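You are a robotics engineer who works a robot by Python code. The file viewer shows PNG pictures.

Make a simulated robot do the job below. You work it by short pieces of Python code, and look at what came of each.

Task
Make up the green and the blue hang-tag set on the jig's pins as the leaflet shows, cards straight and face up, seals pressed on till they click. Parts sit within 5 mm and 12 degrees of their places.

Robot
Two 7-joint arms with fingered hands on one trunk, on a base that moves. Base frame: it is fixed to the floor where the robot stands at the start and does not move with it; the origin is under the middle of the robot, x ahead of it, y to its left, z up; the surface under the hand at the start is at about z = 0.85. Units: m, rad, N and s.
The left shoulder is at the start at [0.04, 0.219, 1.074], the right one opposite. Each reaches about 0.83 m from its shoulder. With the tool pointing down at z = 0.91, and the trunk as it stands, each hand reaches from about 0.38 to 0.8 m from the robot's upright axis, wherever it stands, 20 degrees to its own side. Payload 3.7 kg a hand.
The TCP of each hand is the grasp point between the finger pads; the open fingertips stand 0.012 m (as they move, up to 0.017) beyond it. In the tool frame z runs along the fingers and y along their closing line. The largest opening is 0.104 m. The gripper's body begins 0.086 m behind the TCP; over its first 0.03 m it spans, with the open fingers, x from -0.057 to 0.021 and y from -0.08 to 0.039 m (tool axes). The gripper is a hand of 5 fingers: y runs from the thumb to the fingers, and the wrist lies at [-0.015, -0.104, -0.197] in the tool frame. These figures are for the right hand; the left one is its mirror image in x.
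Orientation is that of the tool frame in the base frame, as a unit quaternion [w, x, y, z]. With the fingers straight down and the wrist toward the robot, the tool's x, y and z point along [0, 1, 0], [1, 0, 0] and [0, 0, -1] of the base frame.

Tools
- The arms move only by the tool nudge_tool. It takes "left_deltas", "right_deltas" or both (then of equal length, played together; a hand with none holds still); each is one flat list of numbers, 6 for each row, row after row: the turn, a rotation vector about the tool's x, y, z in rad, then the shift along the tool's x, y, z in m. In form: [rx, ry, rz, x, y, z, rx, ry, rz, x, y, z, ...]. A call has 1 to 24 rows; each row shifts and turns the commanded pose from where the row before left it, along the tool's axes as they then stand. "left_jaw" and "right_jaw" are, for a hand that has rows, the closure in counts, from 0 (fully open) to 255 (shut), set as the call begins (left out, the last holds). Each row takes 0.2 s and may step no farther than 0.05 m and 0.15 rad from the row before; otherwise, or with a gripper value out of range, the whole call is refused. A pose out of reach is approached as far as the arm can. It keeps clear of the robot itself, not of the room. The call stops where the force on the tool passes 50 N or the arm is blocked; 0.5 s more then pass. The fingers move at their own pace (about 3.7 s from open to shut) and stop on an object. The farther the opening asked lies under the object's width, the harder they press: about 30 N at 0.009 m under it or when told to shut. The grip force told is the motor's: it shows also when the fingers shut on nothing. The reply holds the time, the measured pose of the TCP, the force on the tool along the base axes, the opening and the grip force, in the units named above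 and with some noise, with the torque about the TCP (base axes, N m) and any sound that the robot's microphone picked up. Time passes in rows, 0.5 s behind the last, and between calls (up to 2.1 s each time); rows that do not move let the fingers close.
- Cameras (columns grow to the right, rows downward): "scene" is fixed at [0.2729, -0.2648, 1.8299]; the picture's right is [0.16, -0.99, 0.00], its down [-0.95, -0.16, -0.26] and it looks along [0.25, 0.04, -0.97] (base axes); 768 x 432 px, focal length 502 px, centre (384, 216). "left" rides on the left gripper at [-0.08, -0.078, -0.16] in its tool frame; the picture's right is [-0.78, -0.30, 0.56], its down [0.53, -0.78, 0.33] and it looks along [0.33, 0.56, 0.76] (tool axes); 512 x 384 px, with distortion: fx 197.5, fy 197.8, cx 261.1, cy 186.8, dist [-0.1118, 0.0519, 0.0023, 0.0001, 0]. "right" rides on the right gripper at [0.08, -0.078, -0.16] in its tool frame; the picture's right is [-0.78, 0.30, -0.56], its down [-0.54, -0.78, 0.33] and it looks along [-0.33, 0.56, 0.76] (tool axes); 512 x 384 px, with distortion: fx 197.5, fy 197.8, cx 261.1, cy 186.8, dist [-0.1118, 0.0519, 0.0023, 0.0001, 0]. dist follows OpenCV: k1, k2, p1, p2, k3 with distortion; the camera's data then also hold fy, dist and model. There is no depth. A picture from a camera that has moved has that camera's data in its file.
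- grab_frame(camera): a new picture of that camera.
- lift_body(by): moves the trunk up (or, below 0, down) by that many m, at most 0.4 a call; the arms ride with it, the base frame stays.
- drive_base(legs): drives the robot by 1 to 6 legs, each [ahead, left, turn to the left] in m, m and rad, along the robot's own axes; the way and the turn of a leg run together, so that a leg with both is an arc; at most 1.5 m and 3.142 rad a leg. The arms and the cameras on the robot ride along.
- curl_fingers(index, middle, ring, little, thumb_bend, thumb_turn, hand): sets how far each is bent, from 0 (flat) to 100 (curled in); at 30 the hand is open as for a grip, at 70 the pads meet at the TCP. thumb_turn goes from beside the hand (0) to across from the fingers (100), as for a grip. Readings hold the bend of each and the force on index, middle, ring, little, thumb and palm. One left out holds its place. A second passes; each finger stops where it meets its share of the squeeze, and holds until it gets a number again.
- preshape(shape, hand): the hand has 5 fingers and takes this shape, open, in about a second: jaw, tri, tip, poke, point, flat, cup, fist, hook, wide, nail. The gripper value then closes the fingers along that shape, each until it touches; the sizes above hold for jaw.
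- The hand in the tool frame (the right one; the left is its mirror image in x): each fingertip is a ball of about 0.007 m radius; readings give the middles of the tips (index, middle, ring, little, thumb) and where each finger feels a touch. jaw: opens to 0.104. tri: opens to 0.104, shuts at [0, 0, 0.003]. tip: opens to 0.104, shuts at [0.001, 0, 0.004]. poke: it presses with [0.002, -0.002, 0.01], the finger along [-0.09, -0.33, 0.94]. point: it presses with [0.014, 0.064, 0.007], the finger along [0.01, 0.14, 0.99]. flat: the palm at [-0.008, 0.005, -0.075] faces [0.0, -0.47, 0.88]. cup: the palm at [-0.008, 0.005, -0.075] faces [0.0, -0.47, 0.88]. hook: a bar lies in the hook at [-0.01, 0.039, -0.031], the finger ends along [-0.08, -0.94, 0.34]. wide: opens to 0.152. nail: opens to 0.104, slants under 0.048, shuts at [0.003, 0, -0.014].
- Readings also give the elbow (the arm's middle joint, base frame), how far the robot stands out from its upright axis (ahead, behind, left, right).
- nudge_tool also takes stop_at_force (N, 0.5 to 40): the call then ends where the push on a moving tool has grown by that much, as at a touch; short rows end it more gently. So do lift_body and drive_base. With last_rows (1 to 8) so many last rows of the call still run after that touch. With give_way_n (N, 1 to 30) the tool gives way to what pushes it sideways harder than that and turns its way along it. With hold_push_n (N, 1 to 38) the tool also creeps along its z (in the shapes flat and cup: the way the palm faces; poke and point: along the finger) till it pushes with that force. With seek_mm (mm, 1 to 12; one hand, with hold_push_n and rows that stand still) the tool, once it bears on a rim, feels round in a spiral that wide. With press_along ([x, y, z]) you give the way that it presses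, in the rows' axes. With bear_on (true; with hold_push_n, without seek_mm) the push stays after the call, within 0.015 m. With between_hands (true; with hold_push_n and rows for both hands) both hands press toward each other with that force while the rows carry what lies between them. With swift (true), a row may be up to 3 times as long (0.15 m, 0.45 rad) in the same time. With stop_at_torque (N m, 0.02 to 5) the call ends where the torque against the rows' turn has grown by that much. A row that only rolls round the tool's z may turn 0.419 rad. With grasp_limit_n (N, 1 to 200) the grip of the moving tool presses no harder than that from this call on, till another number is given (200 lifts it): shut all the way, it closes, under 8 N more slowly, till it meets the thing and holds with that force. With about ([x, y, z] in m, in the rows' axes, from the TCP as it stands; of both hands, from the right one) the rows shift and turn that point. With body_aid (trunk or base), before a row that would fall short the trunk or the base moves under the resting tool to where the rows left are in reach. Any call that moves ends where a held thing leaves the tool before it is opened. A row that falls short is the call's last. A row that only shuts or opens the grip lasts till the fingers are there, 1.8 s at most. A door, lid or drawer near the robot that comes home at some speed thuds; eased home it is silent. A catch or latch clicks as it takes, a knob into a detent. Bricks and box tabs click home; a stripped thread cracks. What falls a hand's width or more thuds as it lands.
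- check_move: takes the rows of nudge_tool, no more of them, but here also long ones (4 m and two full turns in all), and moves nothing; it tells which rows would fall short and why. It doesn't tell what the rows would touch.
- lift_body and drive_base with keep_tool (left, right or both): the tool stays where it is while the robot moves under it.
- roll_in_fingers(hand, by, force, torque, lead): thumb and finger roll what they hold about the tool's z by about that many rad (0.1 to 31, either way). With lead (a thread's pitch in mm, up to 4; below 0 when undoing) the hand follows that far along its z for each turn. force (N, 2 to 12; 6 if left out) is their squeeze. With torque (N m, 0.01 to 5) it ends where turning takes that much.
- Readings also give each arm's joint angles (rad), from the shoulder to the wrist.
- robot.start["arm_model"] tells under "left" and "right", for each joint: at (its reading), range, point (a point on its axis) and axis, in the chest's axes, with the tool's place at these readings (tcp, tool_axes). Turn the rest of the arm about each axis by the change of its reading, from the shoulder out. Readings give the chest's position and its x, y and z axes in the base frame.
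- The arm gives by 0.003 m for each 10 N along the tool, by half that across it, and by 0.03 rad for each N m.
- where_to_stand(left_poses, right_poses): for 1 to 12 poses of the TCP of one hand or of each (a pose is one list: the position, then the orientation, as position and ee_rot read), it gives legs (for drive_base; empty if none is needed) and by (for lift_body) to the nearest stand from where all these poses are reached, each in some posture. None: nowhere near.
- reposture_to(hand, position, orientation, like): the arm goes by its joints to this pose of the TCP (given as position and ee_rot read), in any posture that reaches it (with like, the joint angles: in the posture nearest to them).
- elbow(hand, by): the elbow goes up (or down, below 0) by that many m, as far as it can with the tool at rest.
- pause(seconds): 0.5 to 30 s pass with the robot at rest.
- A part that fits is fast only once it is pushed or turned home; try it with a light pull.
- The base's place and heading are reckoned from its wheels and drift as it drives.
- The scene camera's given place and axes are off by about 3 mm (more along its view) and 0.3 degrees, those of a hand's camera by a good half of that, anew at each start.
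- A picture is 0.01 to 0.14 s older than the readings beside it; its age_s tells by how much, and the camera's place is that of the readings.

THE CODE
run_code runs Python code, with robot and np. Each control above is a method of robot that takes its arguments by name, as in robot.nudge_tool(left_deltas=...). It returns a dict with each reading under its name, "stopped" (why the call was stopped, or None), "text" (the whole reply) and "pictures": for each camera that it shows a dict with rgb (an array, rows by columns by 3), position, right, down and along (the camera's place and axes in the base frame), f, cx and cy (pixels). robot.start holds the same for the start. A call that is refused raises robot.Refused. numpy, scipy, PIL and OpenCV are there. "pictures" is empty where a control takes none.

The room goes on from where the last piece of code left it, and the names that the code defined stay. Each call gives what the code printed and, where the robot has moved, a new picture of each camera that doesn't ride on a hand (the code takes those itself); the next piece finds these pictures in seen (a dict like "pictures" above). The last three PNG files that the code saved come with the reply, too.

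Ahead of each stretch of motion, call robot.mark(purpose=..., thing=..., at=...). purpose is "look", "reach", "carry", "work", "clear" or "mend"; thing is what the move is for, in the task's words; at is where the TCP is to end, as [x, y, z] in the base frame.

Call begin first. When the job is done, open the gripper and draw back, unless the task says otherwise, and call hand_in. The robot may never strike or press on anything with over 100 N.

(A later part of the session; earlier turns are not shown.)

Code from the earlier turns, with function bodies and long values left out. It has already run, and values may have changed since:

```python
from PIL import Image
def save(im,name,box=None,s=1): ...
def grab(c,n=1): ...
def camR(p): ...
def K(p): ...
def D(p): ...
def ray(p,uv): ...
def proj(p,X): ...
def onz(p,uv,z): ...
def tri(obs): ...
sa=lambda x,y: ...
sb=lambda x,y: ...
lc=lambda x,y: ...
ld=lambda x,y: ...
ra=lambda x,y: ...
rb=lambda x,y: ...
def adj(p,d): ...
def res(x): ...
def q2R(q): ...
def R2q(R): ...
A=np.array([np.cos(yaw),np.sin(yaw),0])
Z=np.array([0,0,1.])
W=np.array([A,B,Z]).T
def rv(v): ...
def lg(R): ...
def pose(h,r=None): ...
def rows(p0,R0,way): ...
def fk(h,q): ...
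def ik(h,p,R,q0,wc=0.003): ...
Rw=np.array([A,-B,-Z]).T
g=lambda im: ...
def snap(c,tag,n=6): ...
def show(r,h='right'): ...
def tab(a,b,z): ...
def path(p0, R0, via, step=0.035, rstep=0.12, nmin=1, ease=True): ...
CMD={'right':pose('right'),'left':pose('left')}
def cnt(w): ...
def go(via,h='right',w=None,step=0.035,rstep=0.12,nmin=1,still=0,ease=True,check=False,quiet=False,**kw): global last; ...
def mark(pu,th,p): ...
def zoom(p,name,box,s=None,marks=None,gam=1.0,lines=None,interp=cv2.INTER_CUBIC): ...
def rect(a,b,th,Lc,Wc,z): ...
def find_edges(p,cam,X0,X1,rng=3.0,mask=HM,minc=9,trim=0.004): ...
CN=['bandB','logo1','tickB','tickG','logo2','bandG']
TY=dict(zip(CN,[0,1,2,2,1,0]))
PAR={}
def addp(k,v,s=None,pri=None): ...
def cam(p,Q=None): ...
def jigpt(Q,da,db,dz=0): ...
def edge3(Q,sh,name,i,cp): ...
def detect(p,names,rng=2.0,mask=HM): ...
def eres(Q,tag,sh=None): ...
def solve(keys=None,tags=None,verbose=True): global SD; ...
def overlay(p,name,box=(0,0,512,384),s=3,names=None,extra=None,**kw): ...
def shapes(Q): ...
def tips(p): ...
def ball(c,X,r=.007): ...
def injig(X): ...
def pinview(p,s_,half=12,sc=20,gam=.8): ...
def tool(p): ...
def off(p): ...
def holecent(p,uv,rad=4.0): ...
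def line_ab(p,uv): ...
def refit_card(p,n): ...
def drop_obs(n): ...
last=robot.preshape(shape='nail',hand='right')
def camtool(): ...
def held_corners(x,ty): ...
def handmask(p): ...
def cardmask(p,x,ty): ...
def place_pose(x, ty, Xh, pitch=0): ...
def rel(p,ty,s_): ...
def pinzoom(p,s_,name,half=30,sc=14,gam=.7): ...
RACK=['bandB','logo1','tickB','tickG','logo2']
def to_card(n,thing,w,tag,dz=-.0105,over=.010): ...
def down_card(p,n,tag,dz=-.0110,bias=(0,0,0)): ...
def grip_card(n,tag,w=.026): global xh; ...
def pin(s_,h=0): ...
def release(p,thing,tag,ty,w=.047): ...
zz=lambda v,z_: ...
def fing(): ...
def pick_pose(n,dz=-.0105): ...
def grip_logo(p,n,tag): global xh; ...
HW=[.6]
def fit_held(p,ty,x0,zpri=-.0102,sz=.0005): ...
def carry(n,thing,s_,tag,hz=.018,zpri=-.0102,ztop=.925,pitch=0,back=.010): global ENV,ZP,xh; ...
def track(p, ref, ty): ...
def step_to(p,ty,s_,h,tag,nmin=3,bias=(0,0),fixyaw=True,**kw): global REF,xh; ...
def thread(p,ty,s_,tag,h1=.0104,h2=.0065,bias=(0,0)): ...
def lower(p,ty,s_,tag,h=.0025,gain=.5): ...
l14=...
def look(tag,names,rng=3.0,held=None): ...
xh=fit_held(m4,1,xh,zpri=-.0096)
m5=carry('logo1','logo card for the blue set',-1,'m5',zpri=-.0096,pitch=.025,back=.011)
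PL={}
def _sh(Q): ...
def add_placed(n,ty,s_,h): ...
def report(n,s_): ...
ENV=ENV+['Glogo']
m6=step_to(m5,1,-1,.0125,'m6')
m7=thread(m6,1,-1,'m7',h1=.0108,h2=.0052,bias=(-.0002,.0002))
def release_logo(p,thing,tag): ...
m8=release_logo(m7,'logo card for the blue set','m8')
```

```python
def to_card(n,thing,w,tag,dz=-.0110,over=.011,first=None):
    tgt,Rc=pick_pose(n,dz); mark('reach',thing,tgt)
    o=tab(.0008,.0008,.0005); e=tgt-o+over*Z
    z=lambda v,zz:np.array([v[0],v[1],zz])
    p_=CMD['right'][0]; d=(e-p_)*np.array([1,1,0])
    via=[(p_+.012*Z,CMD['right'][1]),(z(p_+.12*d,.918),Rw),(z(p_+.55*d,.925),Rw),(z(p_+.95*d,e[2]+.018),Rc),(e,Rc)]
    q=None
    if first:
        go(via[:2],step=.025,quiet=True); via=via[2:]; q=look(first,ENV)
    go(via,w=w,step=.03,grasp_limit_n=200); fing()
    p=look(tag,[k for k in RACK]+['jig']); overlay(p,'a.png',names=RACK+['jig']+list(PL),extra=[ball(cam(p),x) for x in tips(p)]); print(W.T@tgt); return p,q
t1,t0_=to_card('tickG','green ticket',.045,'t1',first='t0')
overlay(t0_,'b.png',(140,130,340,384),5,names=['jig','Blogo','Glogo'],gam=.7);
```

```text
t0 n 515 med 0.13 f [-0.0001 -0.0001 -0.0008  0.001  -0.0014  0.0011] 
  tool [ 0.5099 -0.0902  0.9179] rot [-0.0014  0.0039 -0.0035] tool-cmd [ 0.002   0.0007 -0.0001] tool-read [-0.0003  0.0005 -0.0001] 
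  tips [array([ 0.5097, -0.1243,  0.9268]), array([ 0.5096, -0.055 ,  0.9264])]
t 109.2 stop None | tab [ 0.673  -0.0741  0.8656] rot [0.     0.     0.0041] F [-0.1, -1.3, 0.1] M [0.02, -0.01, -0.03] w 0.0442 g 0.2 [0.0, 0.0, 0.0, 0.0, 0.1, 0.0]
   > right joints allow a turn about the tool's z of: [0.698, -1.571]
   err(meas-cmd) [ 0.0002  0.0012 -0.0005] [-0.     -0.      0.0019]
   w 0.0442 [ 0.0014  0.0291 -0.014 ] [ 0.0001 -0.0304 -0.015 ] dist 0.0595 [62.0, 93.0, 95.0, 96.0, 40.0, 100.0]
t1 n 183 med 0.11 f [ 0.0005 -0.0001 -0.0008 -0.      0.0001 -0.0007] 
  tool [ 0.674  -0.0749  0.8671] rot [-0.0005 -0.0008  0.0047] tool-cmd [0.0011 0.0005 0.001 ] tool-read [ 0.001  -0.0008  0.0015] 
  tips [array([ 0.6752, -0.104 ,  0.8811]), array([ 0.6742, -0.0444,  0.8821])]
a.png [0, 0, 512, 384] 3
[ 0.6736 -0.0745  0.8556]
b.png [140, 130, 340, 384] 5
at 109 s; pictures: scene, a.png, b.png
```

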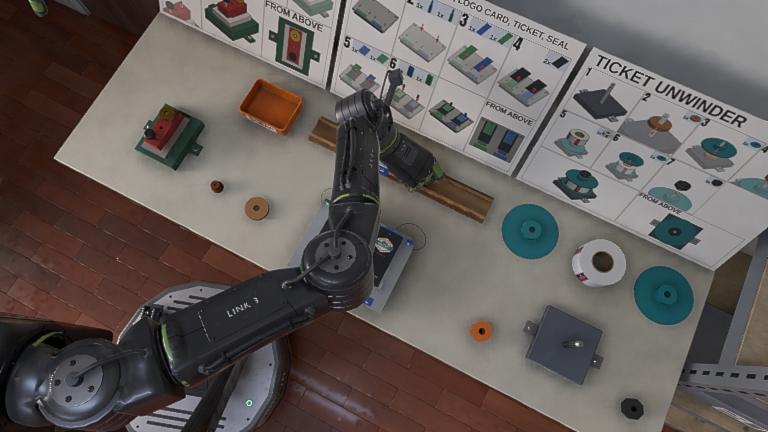

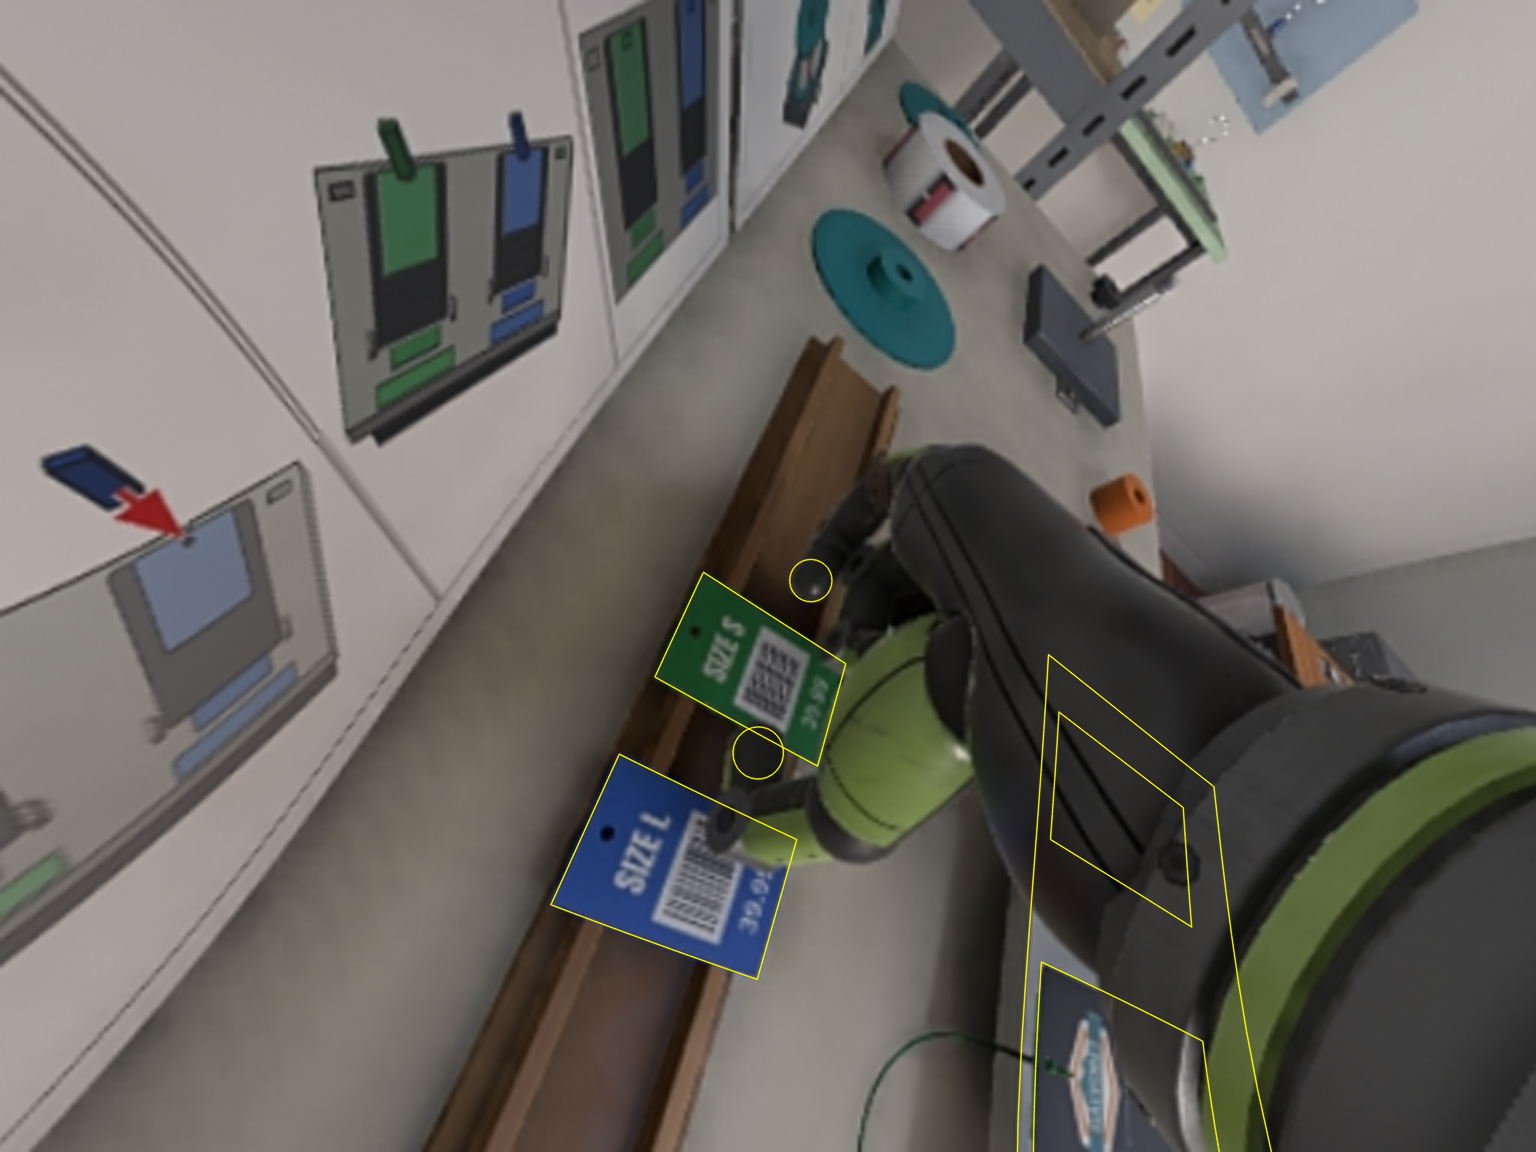

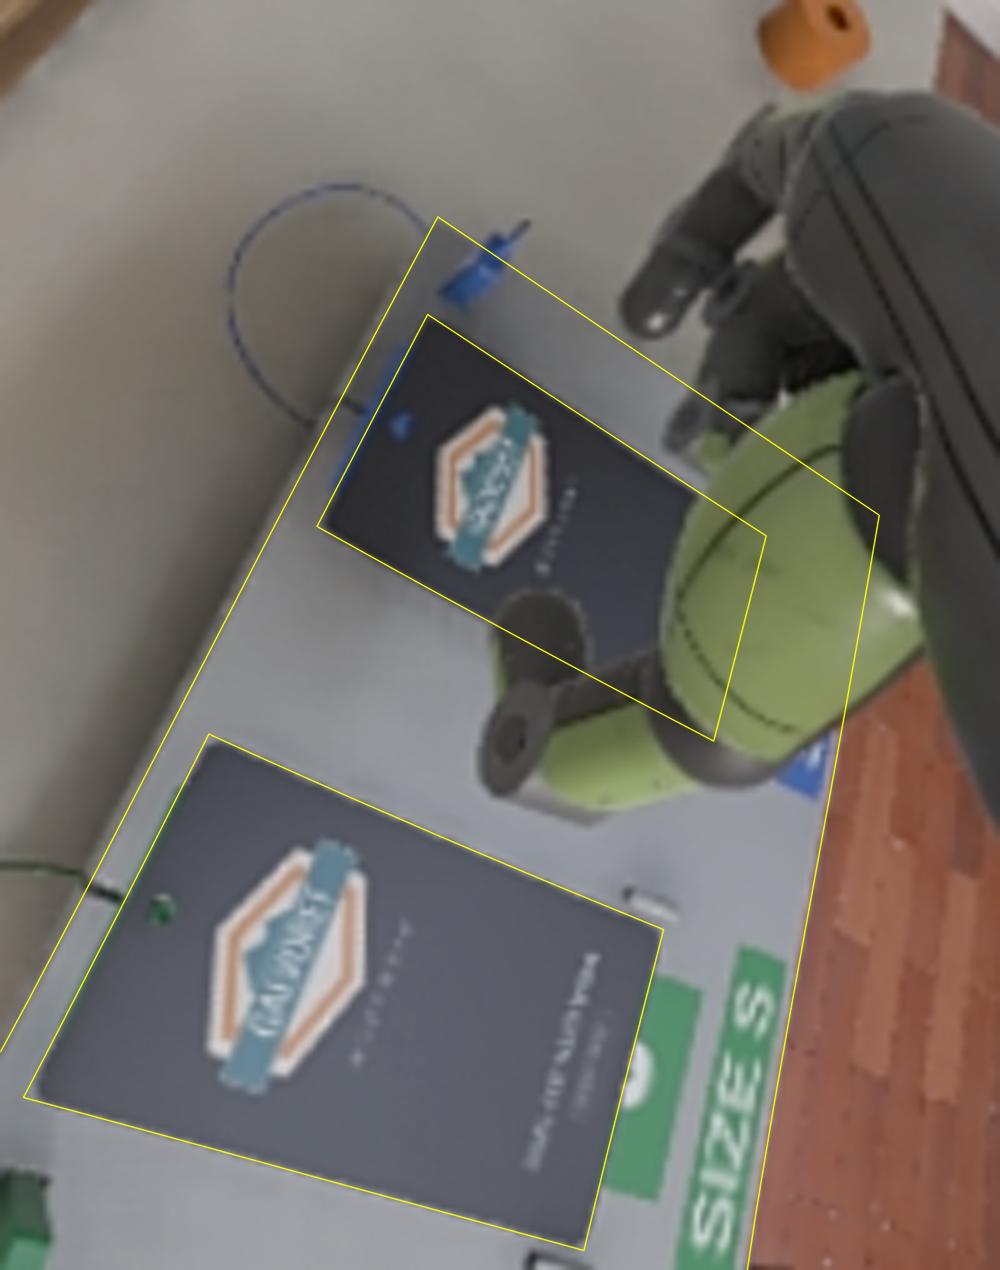

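```python
t2,e=down_card(t1,'tickG','t2',dz=-.0108,bias=(0,.0015,0))
if abs(e[2])<.0009 and not last['stopped'] and max(last['right_finger forces'])<.4: t3=grip_card('tickG','t3',w=.027); fing()
```

```text
t 110.1 stop None | tab [ 0.6719 -0.0766  0.8555] rot [0.     0.     0.0041] F [0.3, 0.2, 0.5] M [-0.04, -0.03, 0.0] w 0.0442 g 0.1 [0.0, 0.0, 0.0, 0.0, 0.0, 0.0]
   > right joints allow a turn about the tool's z of: [0.698, -1.571]
   err(meas-cmd) [-0.0006 -0.0002  0.0006] [0.     0.     0.0019]
t2 n 176 med 0.11 f [ 0.      0.0003 -0.0019 -0.0008  0.0001 -0.0002] 
  tool [ 0.673  -0.0759  0.8555] rot [ 0.0005 -0.001   0.0047] tool-cmd [0.0005 0.0005 0.0006] tool-read [0.0011 0.0007 0.    ] 
  tips [array([ 0.6743, -0.1051,  0.8695]), array([ 0.6733, -0.0456,  0.8705])]
err to target [-0.0006 -0.0014 -0.0003]
t 111.7 stop None | tab [ 0.6727 -0.0765  0.856 ] rot [0.     0.     0.0041] F [0.3, 0.1, 1.5] M [-0.02, 0.02, 0.04] w 0.0318 g 3.3 [4.8, 0.0, 0.1, 0.1, 4.7, 0.1]
   > right_mean force: [0.18, 0.02, 0.54]
   > right_touch: [[0.0016, 0.0179, -0.0097], -, -, -, [0.0036, -0.02, -0.0093]]
   > right joints allow a turn about the tool's z of: [0.698, -1.571]
   err(meas-cmd) [ 0.0002 -0.      0.0011] [0.     0.     0.0019]
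[0.002, 0.0217, -0.0136] [0.0011, -0.0252, -0.0151]
t3 n 128 med 0.1 f [ 0.      0.0004 -0.0018 -0.0009  0.0001 -0.0002] 
  tool [ 0.673  -0.0757  0.8559] rot [ 0.0001 -0.0011  0.0043] tool-cmd [0.0006 0.0008 0.0011] tool-read [ 0.0003  0.0008 -0.0001] 
  tips [array([ 0.675 , -0.0974,  0.8695]), array([ 0.6743, -0.0505,  0.871 ])]
rack level in tool -0.010714011605946682
held [ 0.0034 -0.0013 -0.0102  0.002  -0.0237 -0.0024] n [(0, 26), (1, 12), (3, 15)] res 0.11 hole [ 0.0286 -0.0014 -0.0094] dpx [-2.0762 -1.1482]
b.png [170, 130, 330, 310] 6
   w 0.0318 [ 0.002   0.0217 -0.0136] [ 0.0011 -0.0252 -0.0151] dist 0.0469 [71.0, 97.0, 98.0, 99.0, 49.0, 100.0]
at 112 s; pictures: scene, b.png
```

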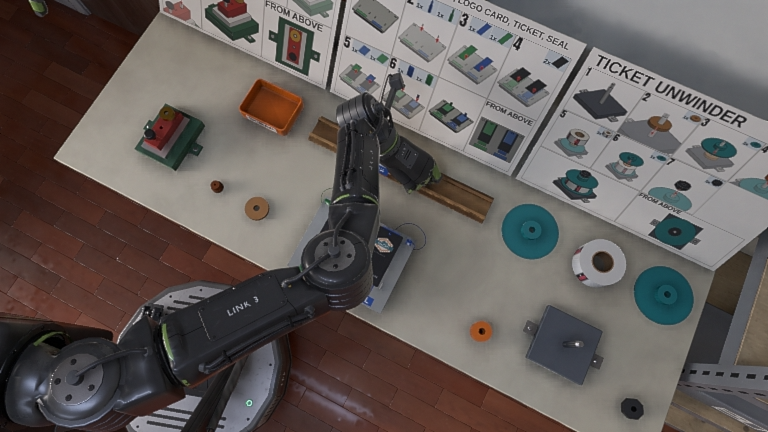

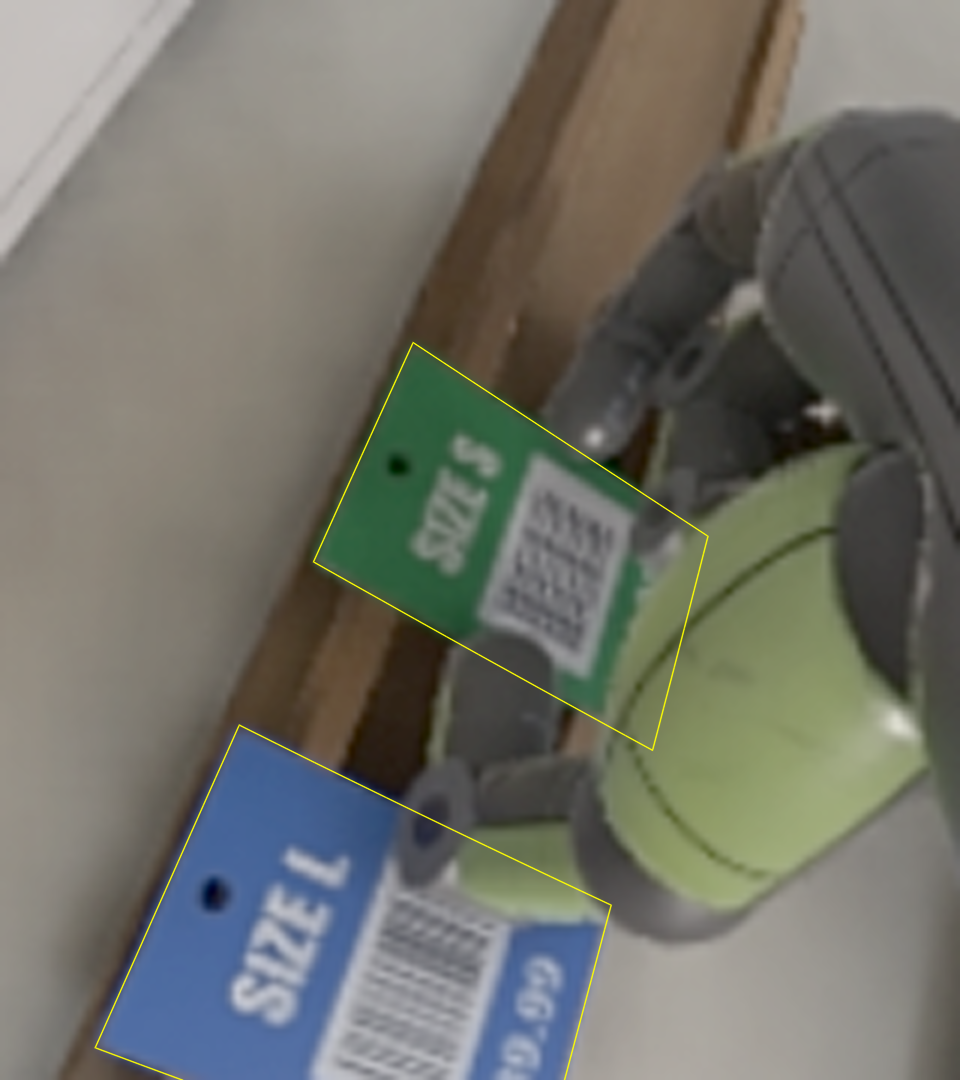

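```python
xh=np.array([.0016,-.0013,-.0104,0,0,-.003]); HW[0]=.3
def carry(n,thing,s_,tag,hz=.018,zpri=-.0102,ztop=.925,pitch=0,back=.010,env=()):
    global xh,ENV,ZP
    ZP=zpri
    ty=TY[n]; x0=np.array(xh); x0[3]=0; x0[4]=pitch
    pp,Rp=place_pose(x0,ty,pin(s_,hz)-back*A,pitch); pp=pp-tab(.0008,.0008,.0005)
    mark('carry',thing,place_pose(x0,ty,pin(s_,.003),pitch)[0])
    p_=CMD['right'][0]; d=(pp-p_)*np.array([1,1,0]); z=lambda v,zz:np.array([v[0],v[1],zz])
    via=[(p_+.014*Z,CMD['right'][1]),(z(p_+.08*d,ztop-.018),CMD['right'][1]),(z(p_+.4*d,ztop),Rw),(z(p_+.9*d,pp[2]+.018),Rp),(pp,Rp)]
    go(via,step=.024); print(last['right_joint angles'])
    if last['stopped']: return None
    ENV=['jig']+RACK+list(env)
    q=look(tag,ENV,held=(xh,ty)); xh=fit_held(q,ty,xh,zpri=zpri); rel(q,ty,s_)
    overlay(q,'a.png',(130,90,340,310),5,names=ENV,extra=[proj(camtool(),np.array(held_corners(xh,ty))[[0,1,2,3,0]])],gam=.7); pinzoom(q,s_,'b.png'); return q
t4=carry('tickG','green ticket',1,'t4',zpri=-.0104,ztop=.915,back=.011)
pinzoom(t4,-1,'c.png',half=24,sc=16)
```

```text
t 114.8 stop None | tab [0.4982 0.0024 0.8893] rot [0.     0.     0.0041] F [-0.6, 1.0, 0.2] M [-0.01, 0.03, 0.01] w 0.0314 g 3.4 [5.4, 0.0, 0.0, 0.1, 4.5, 0.0]
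   > right_touch: [[-0.0009, 0.0185, -0.009], -, -, -, [0.004, -0.0206, -0.0096]]
   > right joints allow a turn about the tool's z of: [0.349, -2.094]
   err(meas-cmd) [-0.0002  0.0009  0.0002] [-0.     -0.     -0.0017]
[1.361, 1.248, -1.705, 2.033, 1.08, -1.894, 2.697]
t4 n 219 med 0.08 f [-0.0009  0.      0.0001 -0.     -0.001   0.0002] 
  tool [0.4993 0.0035 0.8894] rot [-0.0006  0.0012  0.0042] tool-cmd [0.0009 0.0019 0.0003] tool-read [0.0011 0.001  0.0001] 
  tips [array([ 0.5012, -0.0182,  0.903 ]), array([0.5005, 0.0287, 0.9045])]
held [ 0.0018 -0.0019 -0.0103  0.018   0.0218 -0.0041] n [(0, 26), (1, 10), (3, 14)] res 0.12 hole [ 0.0271 -0.002  -0.0107] dpx [-0.2361  0.1256]
hole-pin [-0.0107  0.0018  0.0183] card rot [ 0.0173 -0.023  -0.0001]
a.png [130, 90, 340, 310] 5
b.png [np.int64(190), np.int64(173), np.int64(250), np.int64(233)] 14 [[218.5619 205.1976]
 [220.6725 203.7804]
 [222.8783 202.2998]
 [225.1857 200.7516]]
c.png [np.int64(229), np.int64(113), np.int64(277), np.int64(161)] 16 [[251.5565 139.3732]
 [253.7408 137.2318]
 [255.9954 135.0248]
 [258.3234 132.7495]]
at 115 s; pictures: scene, a.png, b.png, c.png
```

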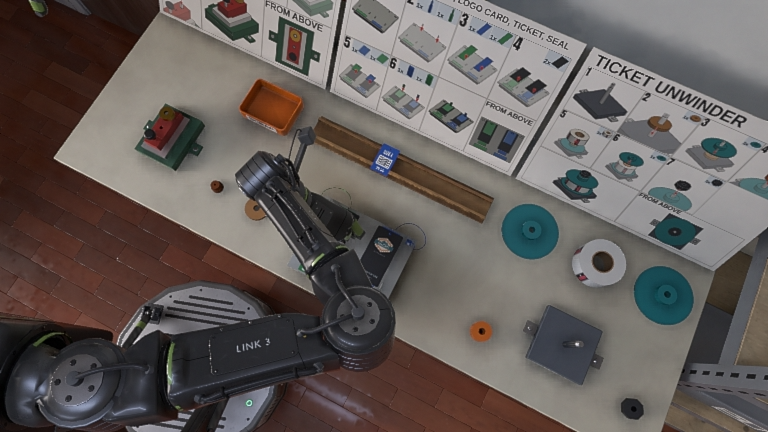

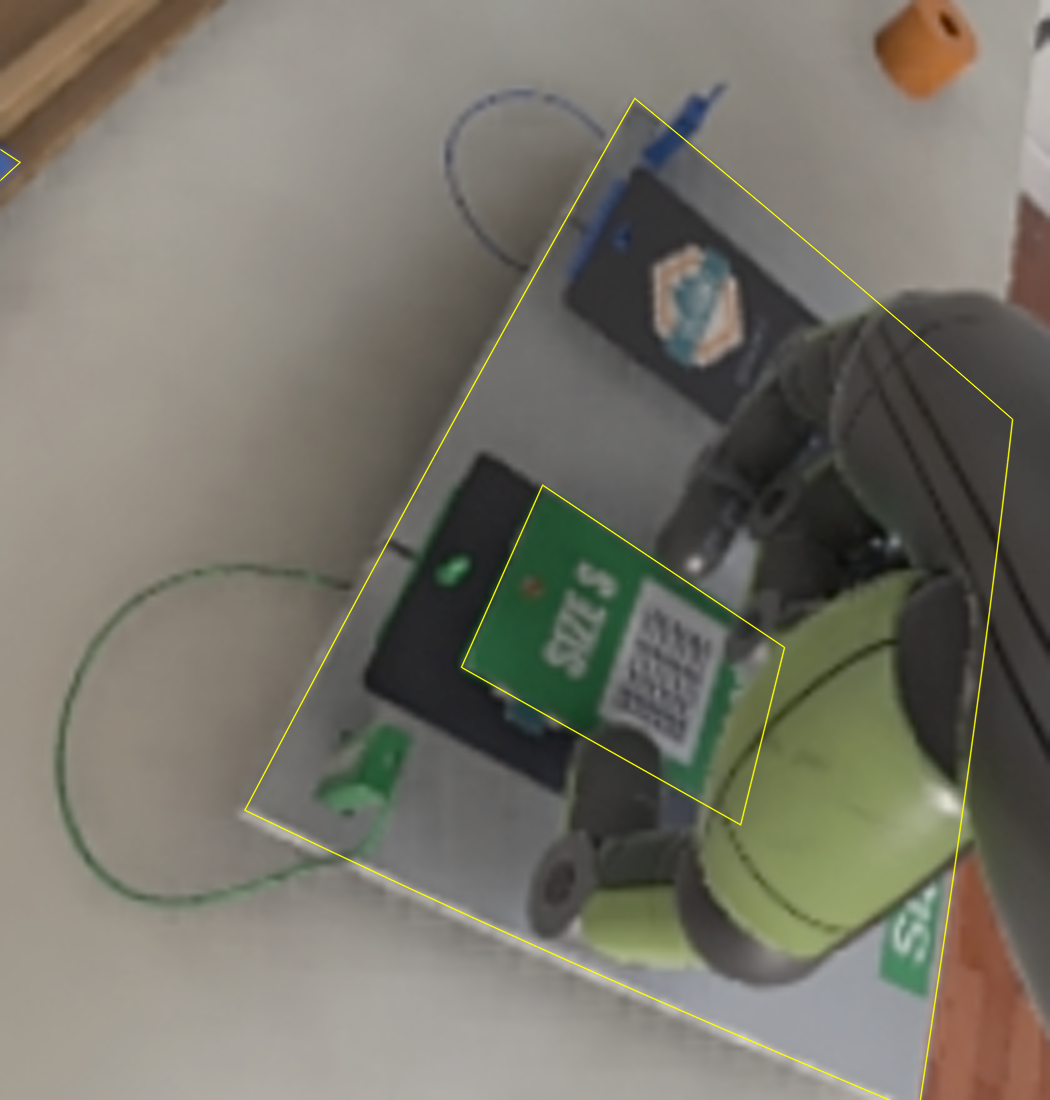

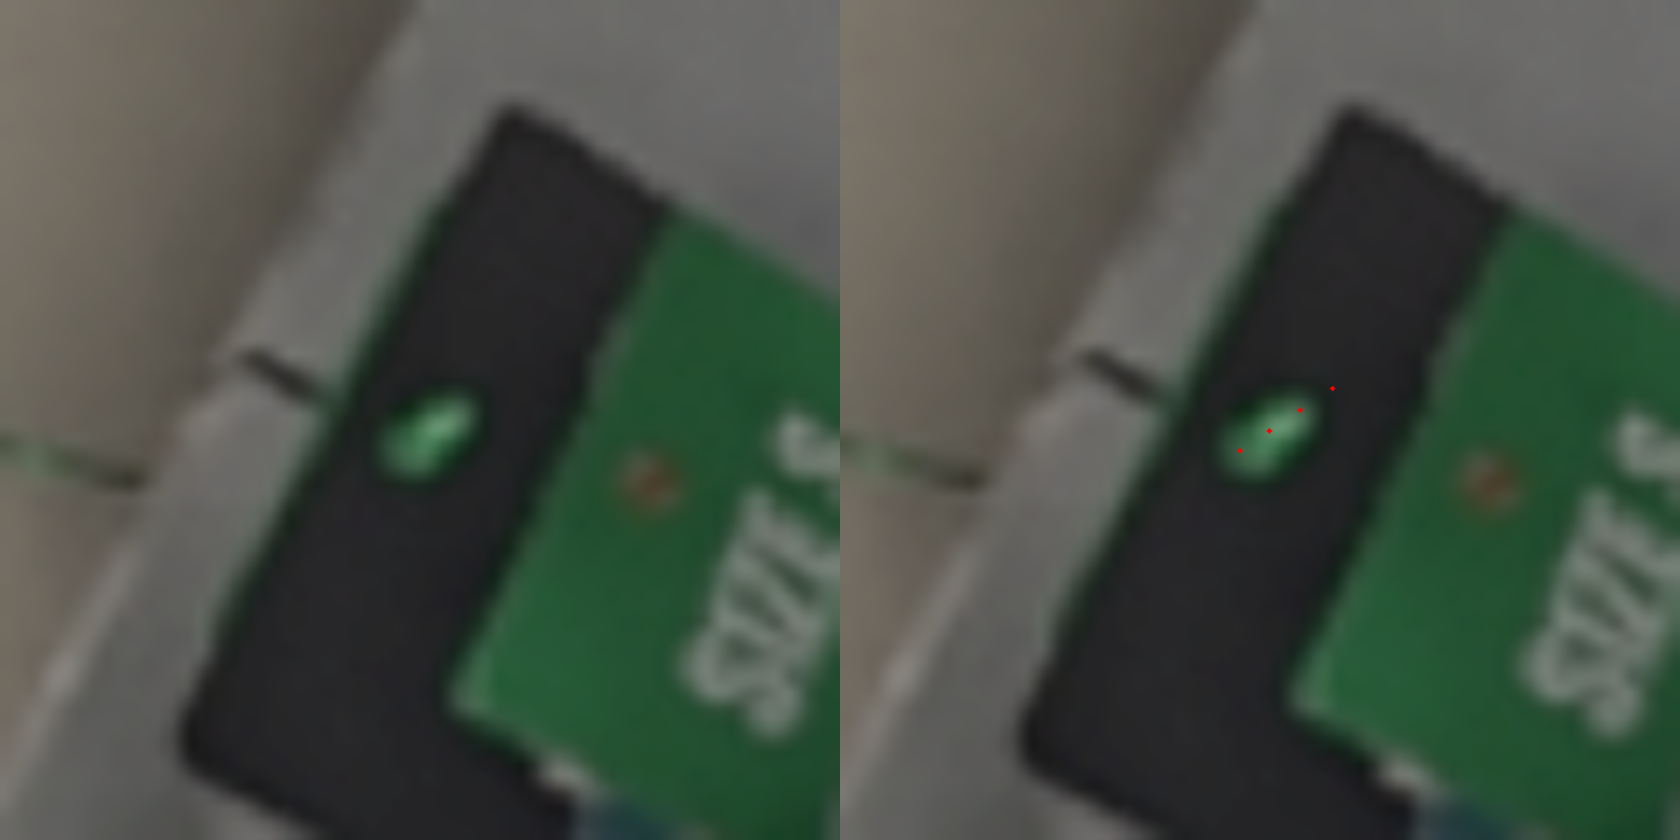

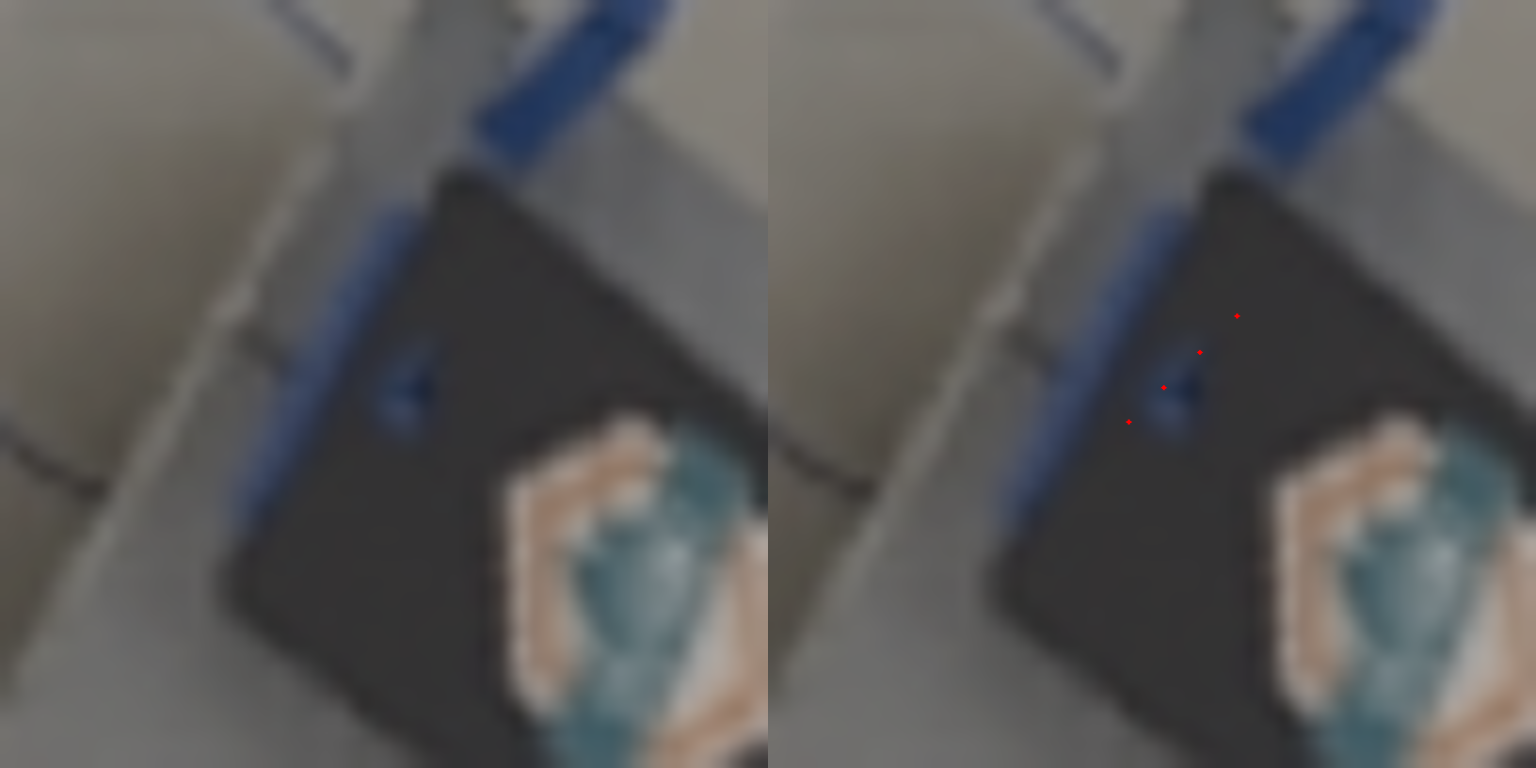

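```python
t5=step_to(t4,2,1,.0128,'t5')
obs=[]
for p in (m8,t0_,t4,t5):
    u=holecent(p,proj(cam(p),pin(-1,.004)-.001*A)[0],3.6); obs.append((cam(p),u))
X,e=tri(obs); print('blue logo hole',W.T@(X-pin(-1)),e)
```

```text
hole-pin [-0.0107  0.0018  0.0183] card rot [ 0.0173 -0.023  -0.0001]
t 116.0 stop None | tab [0.5089 0.0004 0.8831] rot [0.     0.     0.0041] F [-0.4, -0.3, 0.2] M [-0.03, 0.0, -0.06] w 0.0314 g 3.1 [5.4, 0.0, 0.1, 0.0, 4.5, 0.0]
   > right_touch: [[0.0, 0.0178, -0.0088], -, -, -, [0.0043, -0.0201, -0.0092]]
   > right joints allow a turn about the tool's z of: [0.524, -1.92]
   err(meas-cmd) [-0.0002  0.0006 -0.0004] [-0.     -0.     -0.0017]
t5 n 214 med 0.11 f [ 0.0003  0.0005 -0.0002  0.0003 -0.0004  0.0002] 
  tool [0.51   0.0008 0.8842] rot [ 0.0006 -0.0006  0.0062] tool-cmd [0.0009 0.001  0.0006] tool-read [0.0011 0.0004 0.0011] 
  tips [array([ 0.5119, -0.0209,  0.8978]), array([0.5112, 0.026 , 0.8993])]
track d [-0.      0.      0.0001  0.0006 -0.0004  0.0005] max px 0.02
hole-pin [-0.    -0.001  0.013] card rot [ 0.0191 -0.0209 -0.0026]
b.png [np.int64(201), np.int64(180), np.int64(261), np.int64(240)] 14 [[229.3301 211.9645]
 [231.7117 210.6873]
 [234.2012 209.3521]
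 [236.8058 207.9551]]
blue logo hole [-0.0005  0.0011  0.0061] [[-0.1, -0.2], [-0.1, 0.0], [0.2, 0.0], [-0.0, 0.1]]
at 116 s; pictures: scene, b.png
```

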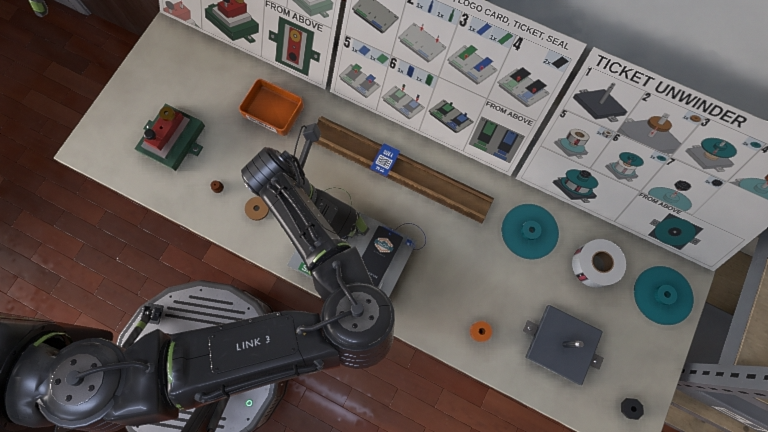

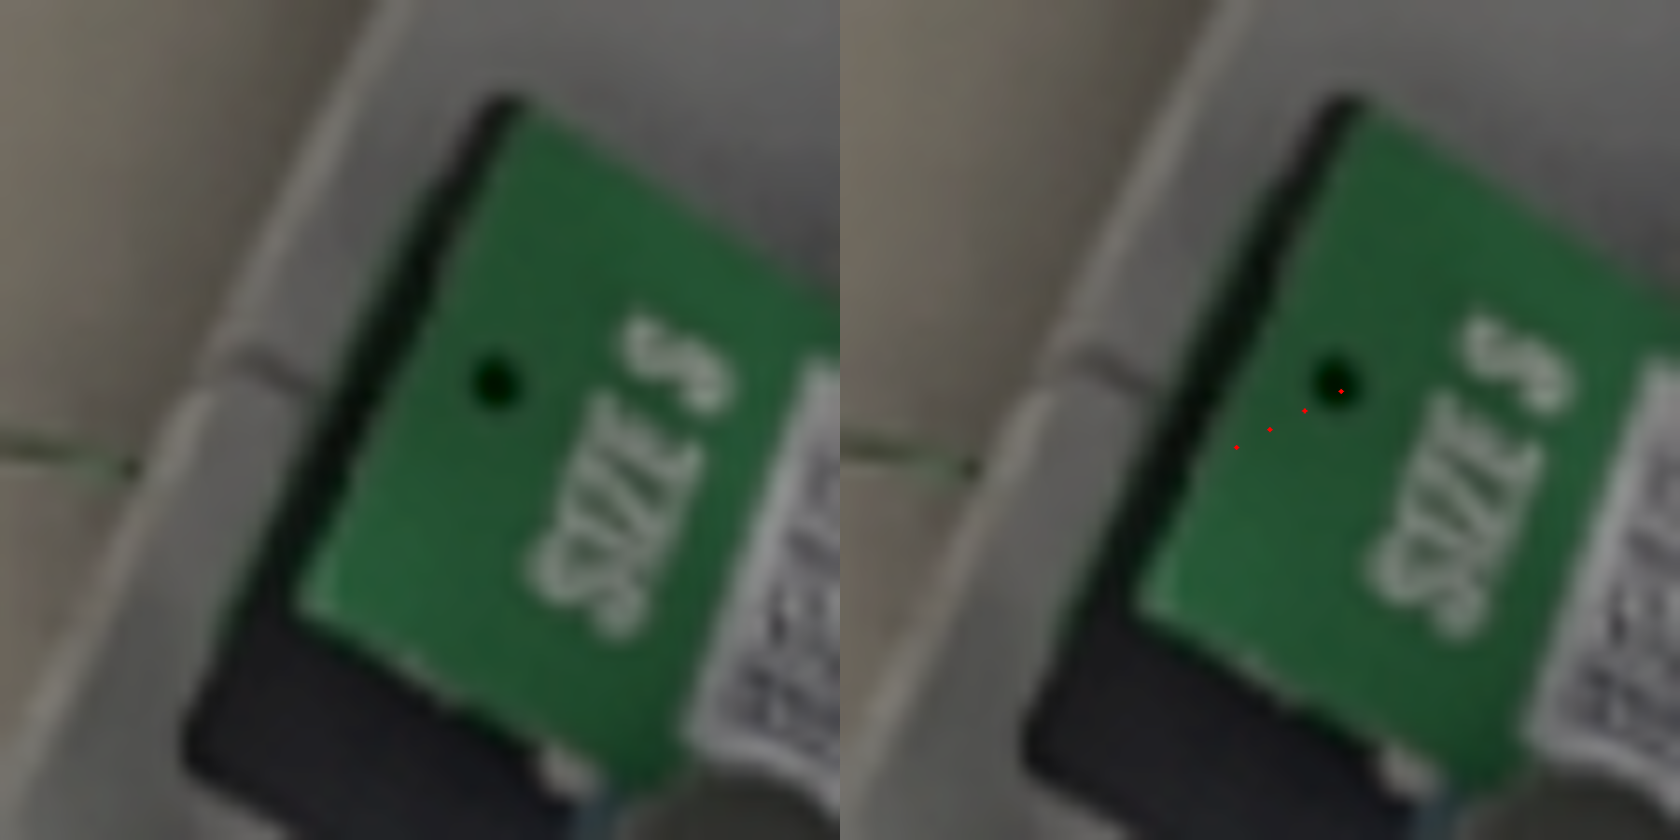

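```python
t6=thread(t5,2,1,'t6',h1=.0112,h2=.007,bias=(0,-.0001))
```

```text
hole-pin [-0.    -0.001  0.013] card rot [ 0.0191 -0.0209 -0.0026]
t 117.0 stop None | tab [0.5079 0.0016 0.8779] rot [0.     0.     0.0041] F [0.9, -0.7, 0.2] M [-0.02, 0.01, 0.01] w 0.0314 g 3.5 [5.3, 0.0, 0.0, 0.1, 4.4, 0.0]
   > right_touch: [[0.0002, 0.0181, -0.0089], -, -, -, [0.0049, -0.0205, -0.0083]]
   > right joints allow a turn about the tool's z of: [0.524, -1.92]
   err(meas-cmd) [-0.0012  0.0009  0.0004] [-0.     -0.     -0.0017]
t6 n 215 med 0.08 f [ 0.0008  0.0005  0.0002 -0.0001  0.0007 -0.0002] 
  tool [0.5093 0.0018 0.8785] rot [-0.0003  0.0001  0.0049] tool-cmd [0.0002 0.0011 0.001 ] tool-read [0.0014 0.0001 0.0006] 
  tips [array([ 0.5112, -0.0199,  0.8921]), array([0.5105, 0.027 , 0.8936])]
track d [-0.0001  0.0001  0.0002  0.0048 -0.0038  0.0016] max px 0.07
hole-pin [-0.0008 -0.0001  0.0071] card rot [ 0.0224 -0.0182 -0.0025]
b.png [np.int64(204), np.int64(177), np.int64(264), np.int64(237)] 14 [[231.8249 209.2275]
 [234.3183 207.8518]
 [236.927  206.4123]
 [239.6589 204.9049]]
at 117 s; pictures: scene, b.png, a.png
```

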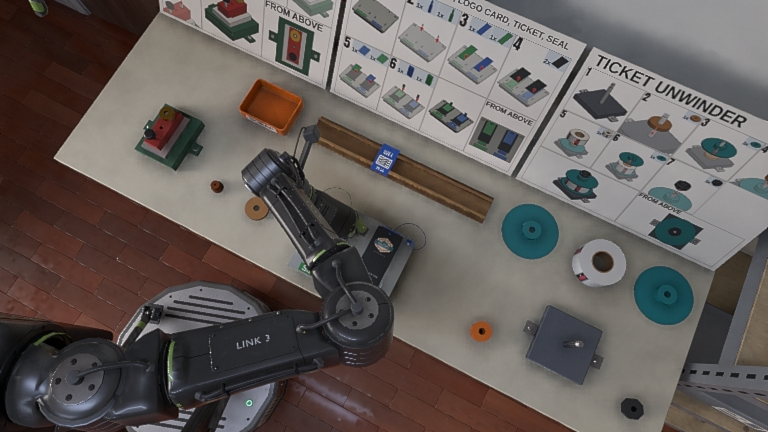

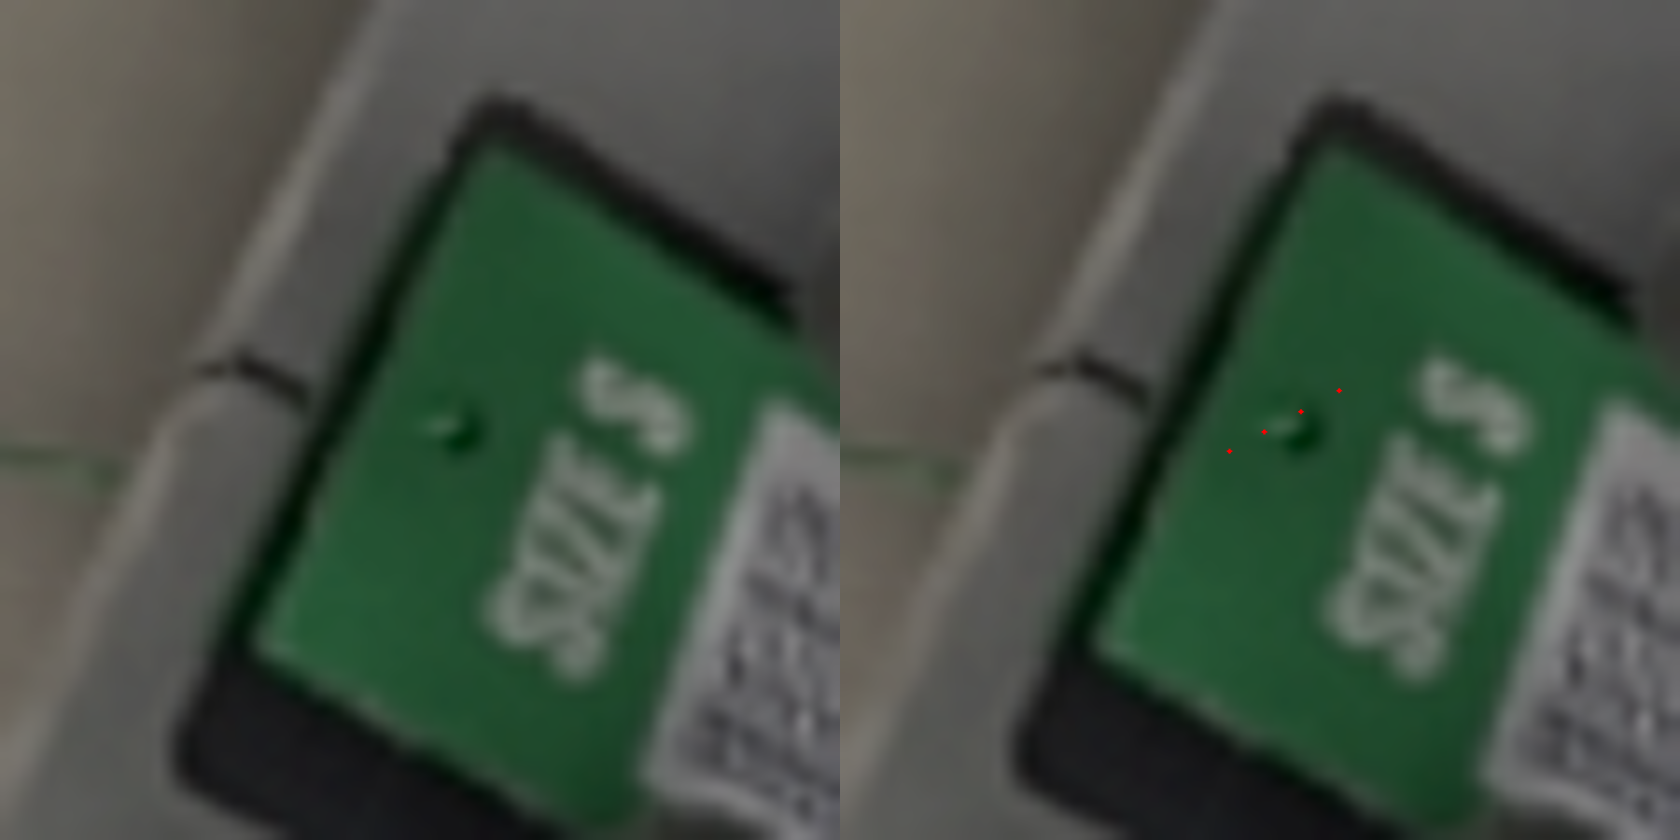

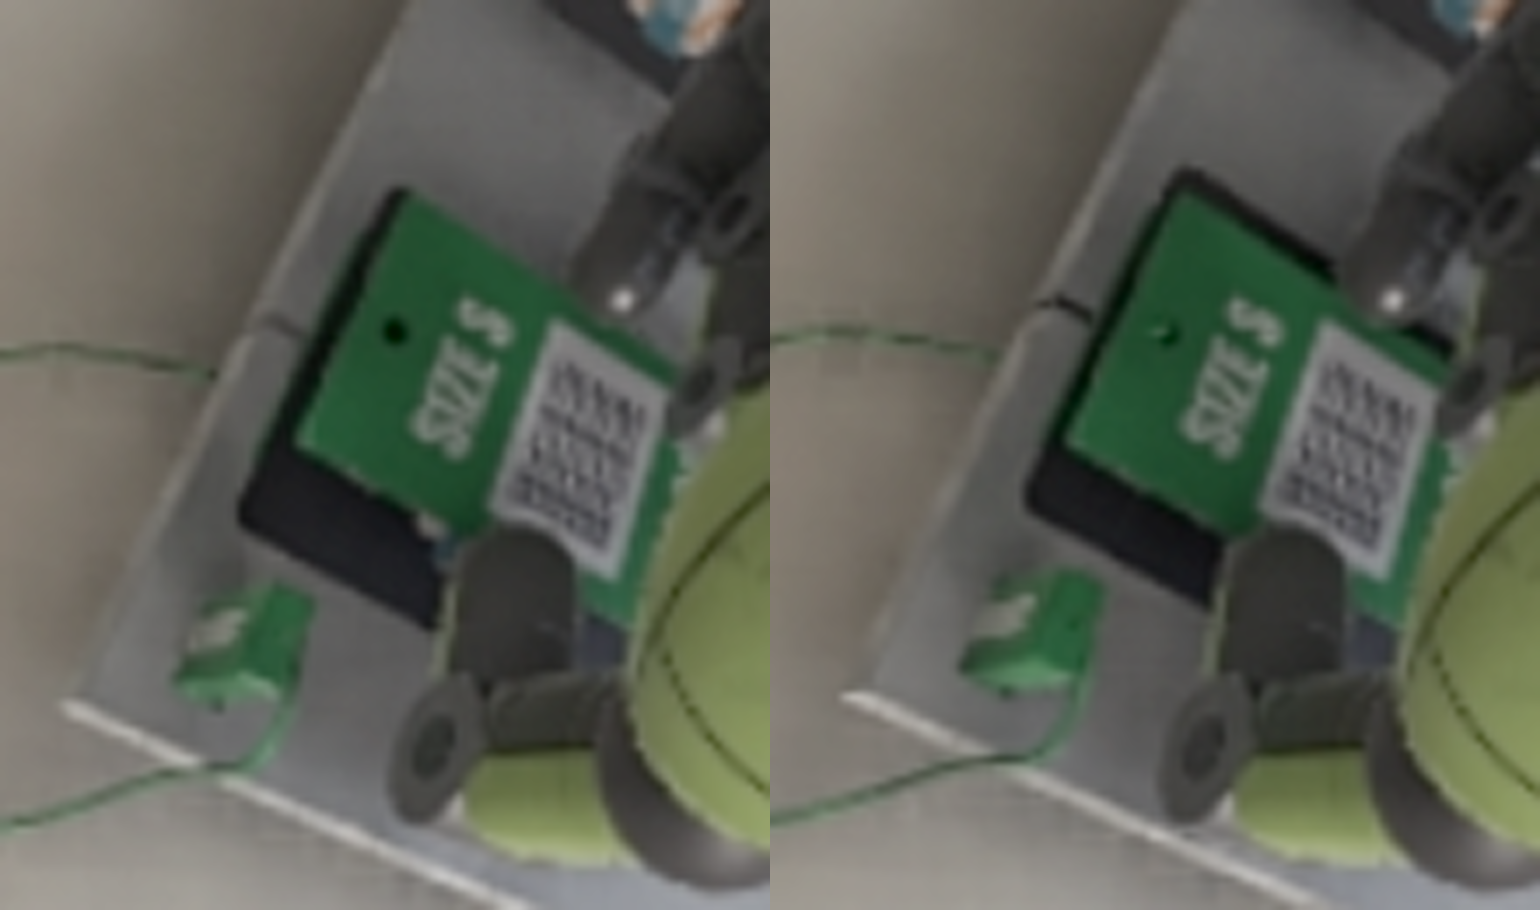

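```python
t7,d=lower(t6,2,1,'t7',h=.005,gain=.7)
if d[2]<.006 and np.hypot(*d[:2])<.0008 and not last['stopped']: t8=release(t7,'green ticket','t8',2,w=.044); pinzoom(t8,1,'c.png',half=20,sc=18)
```

```text
hole-pin [-0.0008 -0.0001  0.0071] card rot [ 0.0224 -0.0182 -0.0025]
t 117.9 stop None | tab [0.5084 0.0027 0.8749] rot [0.     0.     0.0041] F [0.3, 0.1, 0.2] M [-0.02, -0.02, 0.05] w 0.0314 g 3.0 [5.3, 0.0, 0.0, 0.0, 4.5, 0.0]
   > right_touch: [[-0.0005, 0.0181, -0.0091], -, -, -, [0.0039, -0.02, -0.009]]
   > right joints allow a turn about the tool's z of: [0.524, -1.92]
   err(meas-cmd) [-0.0013  0.002  -0.0005] [-0.     -0.     -0.0017]
t7 n 216 med 0.1 f [-0.0006 -0.0007 -0.001   0.0006 -0.0013  0.0003] 
  tool [0.51   0.0022 0.8768] rot [-0.0007  0.0005  0.0052] tool-cmd [0.0003 0.0014 0.0014] tool-read [ 0.0016 -0.0006  0.0019] 
  tips [array([ 0.5118, -0.0195,  0.8904]), array([0.5112, 0.0274, 0.8918])]
track d [-0.0002  0.0002  0.0003  0.0048 -0.004   0.0017] max px 0.08
hole-pin [-0.0002  0.0003  0.0053] card rot [ 0.022  -0.0183 -0.0029]
b.png [np.int64(205), np.int64(177), np.int64(265), np.int64(237)] 14 [[233.4334 208.728 ]
 [235.9766 207.3301]
 [238.6378 205.8671]
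 [241.425  204.3348]]
t 119.2 stop None | tab [0.5083 0.0026 0.8749] rot [0.     0.     0.0041] F [0.1, 0.5, -0.6] M [0.01, 0.0, 0.01] w 0.0441 g 0.1 [0.0, 0.0, 0.1, 0.0, 0.0, 0.0]
   > right_mean force: [0.01, -0.07, 0.05]
   > right joints allow a turn about the tool's z of: [0.524, -1.92]
   err(meas-cmd) [-0.0013  0.0019 -0.0005] [-0.     -0.     -0.0017]
[0.0012, 0.029, -0.0137] [0.0004, -0.0298, -0.0144]
t8 n 215 med 0.11 f [-0.0006 -0.0007 -0.001   0.0006 -0.0013  0.0004] 
  tool [0.5099 0.002  0.8768] rot [-0.0008  0.0006  0.0056] tool-cmd [0.0003 0.0012 0.0014] tool-read [ 0.0016 -0.0006  0.0019] 
  tips [array([ 0.511 , -0.027 ,  0.8905]), array([0.5105, 0.0318, 0.8911])]
c.png [np.int64(215), np.int64(187), np.int64(255), np.int64(227)] 18 [[233.3194 208.9002]
 [235.8611 207.5048]
 [238.5209 206.0444]
 [241.3068 204.5146]]
at 119 s; pictures: scene, b.png, a.png, c.png
```

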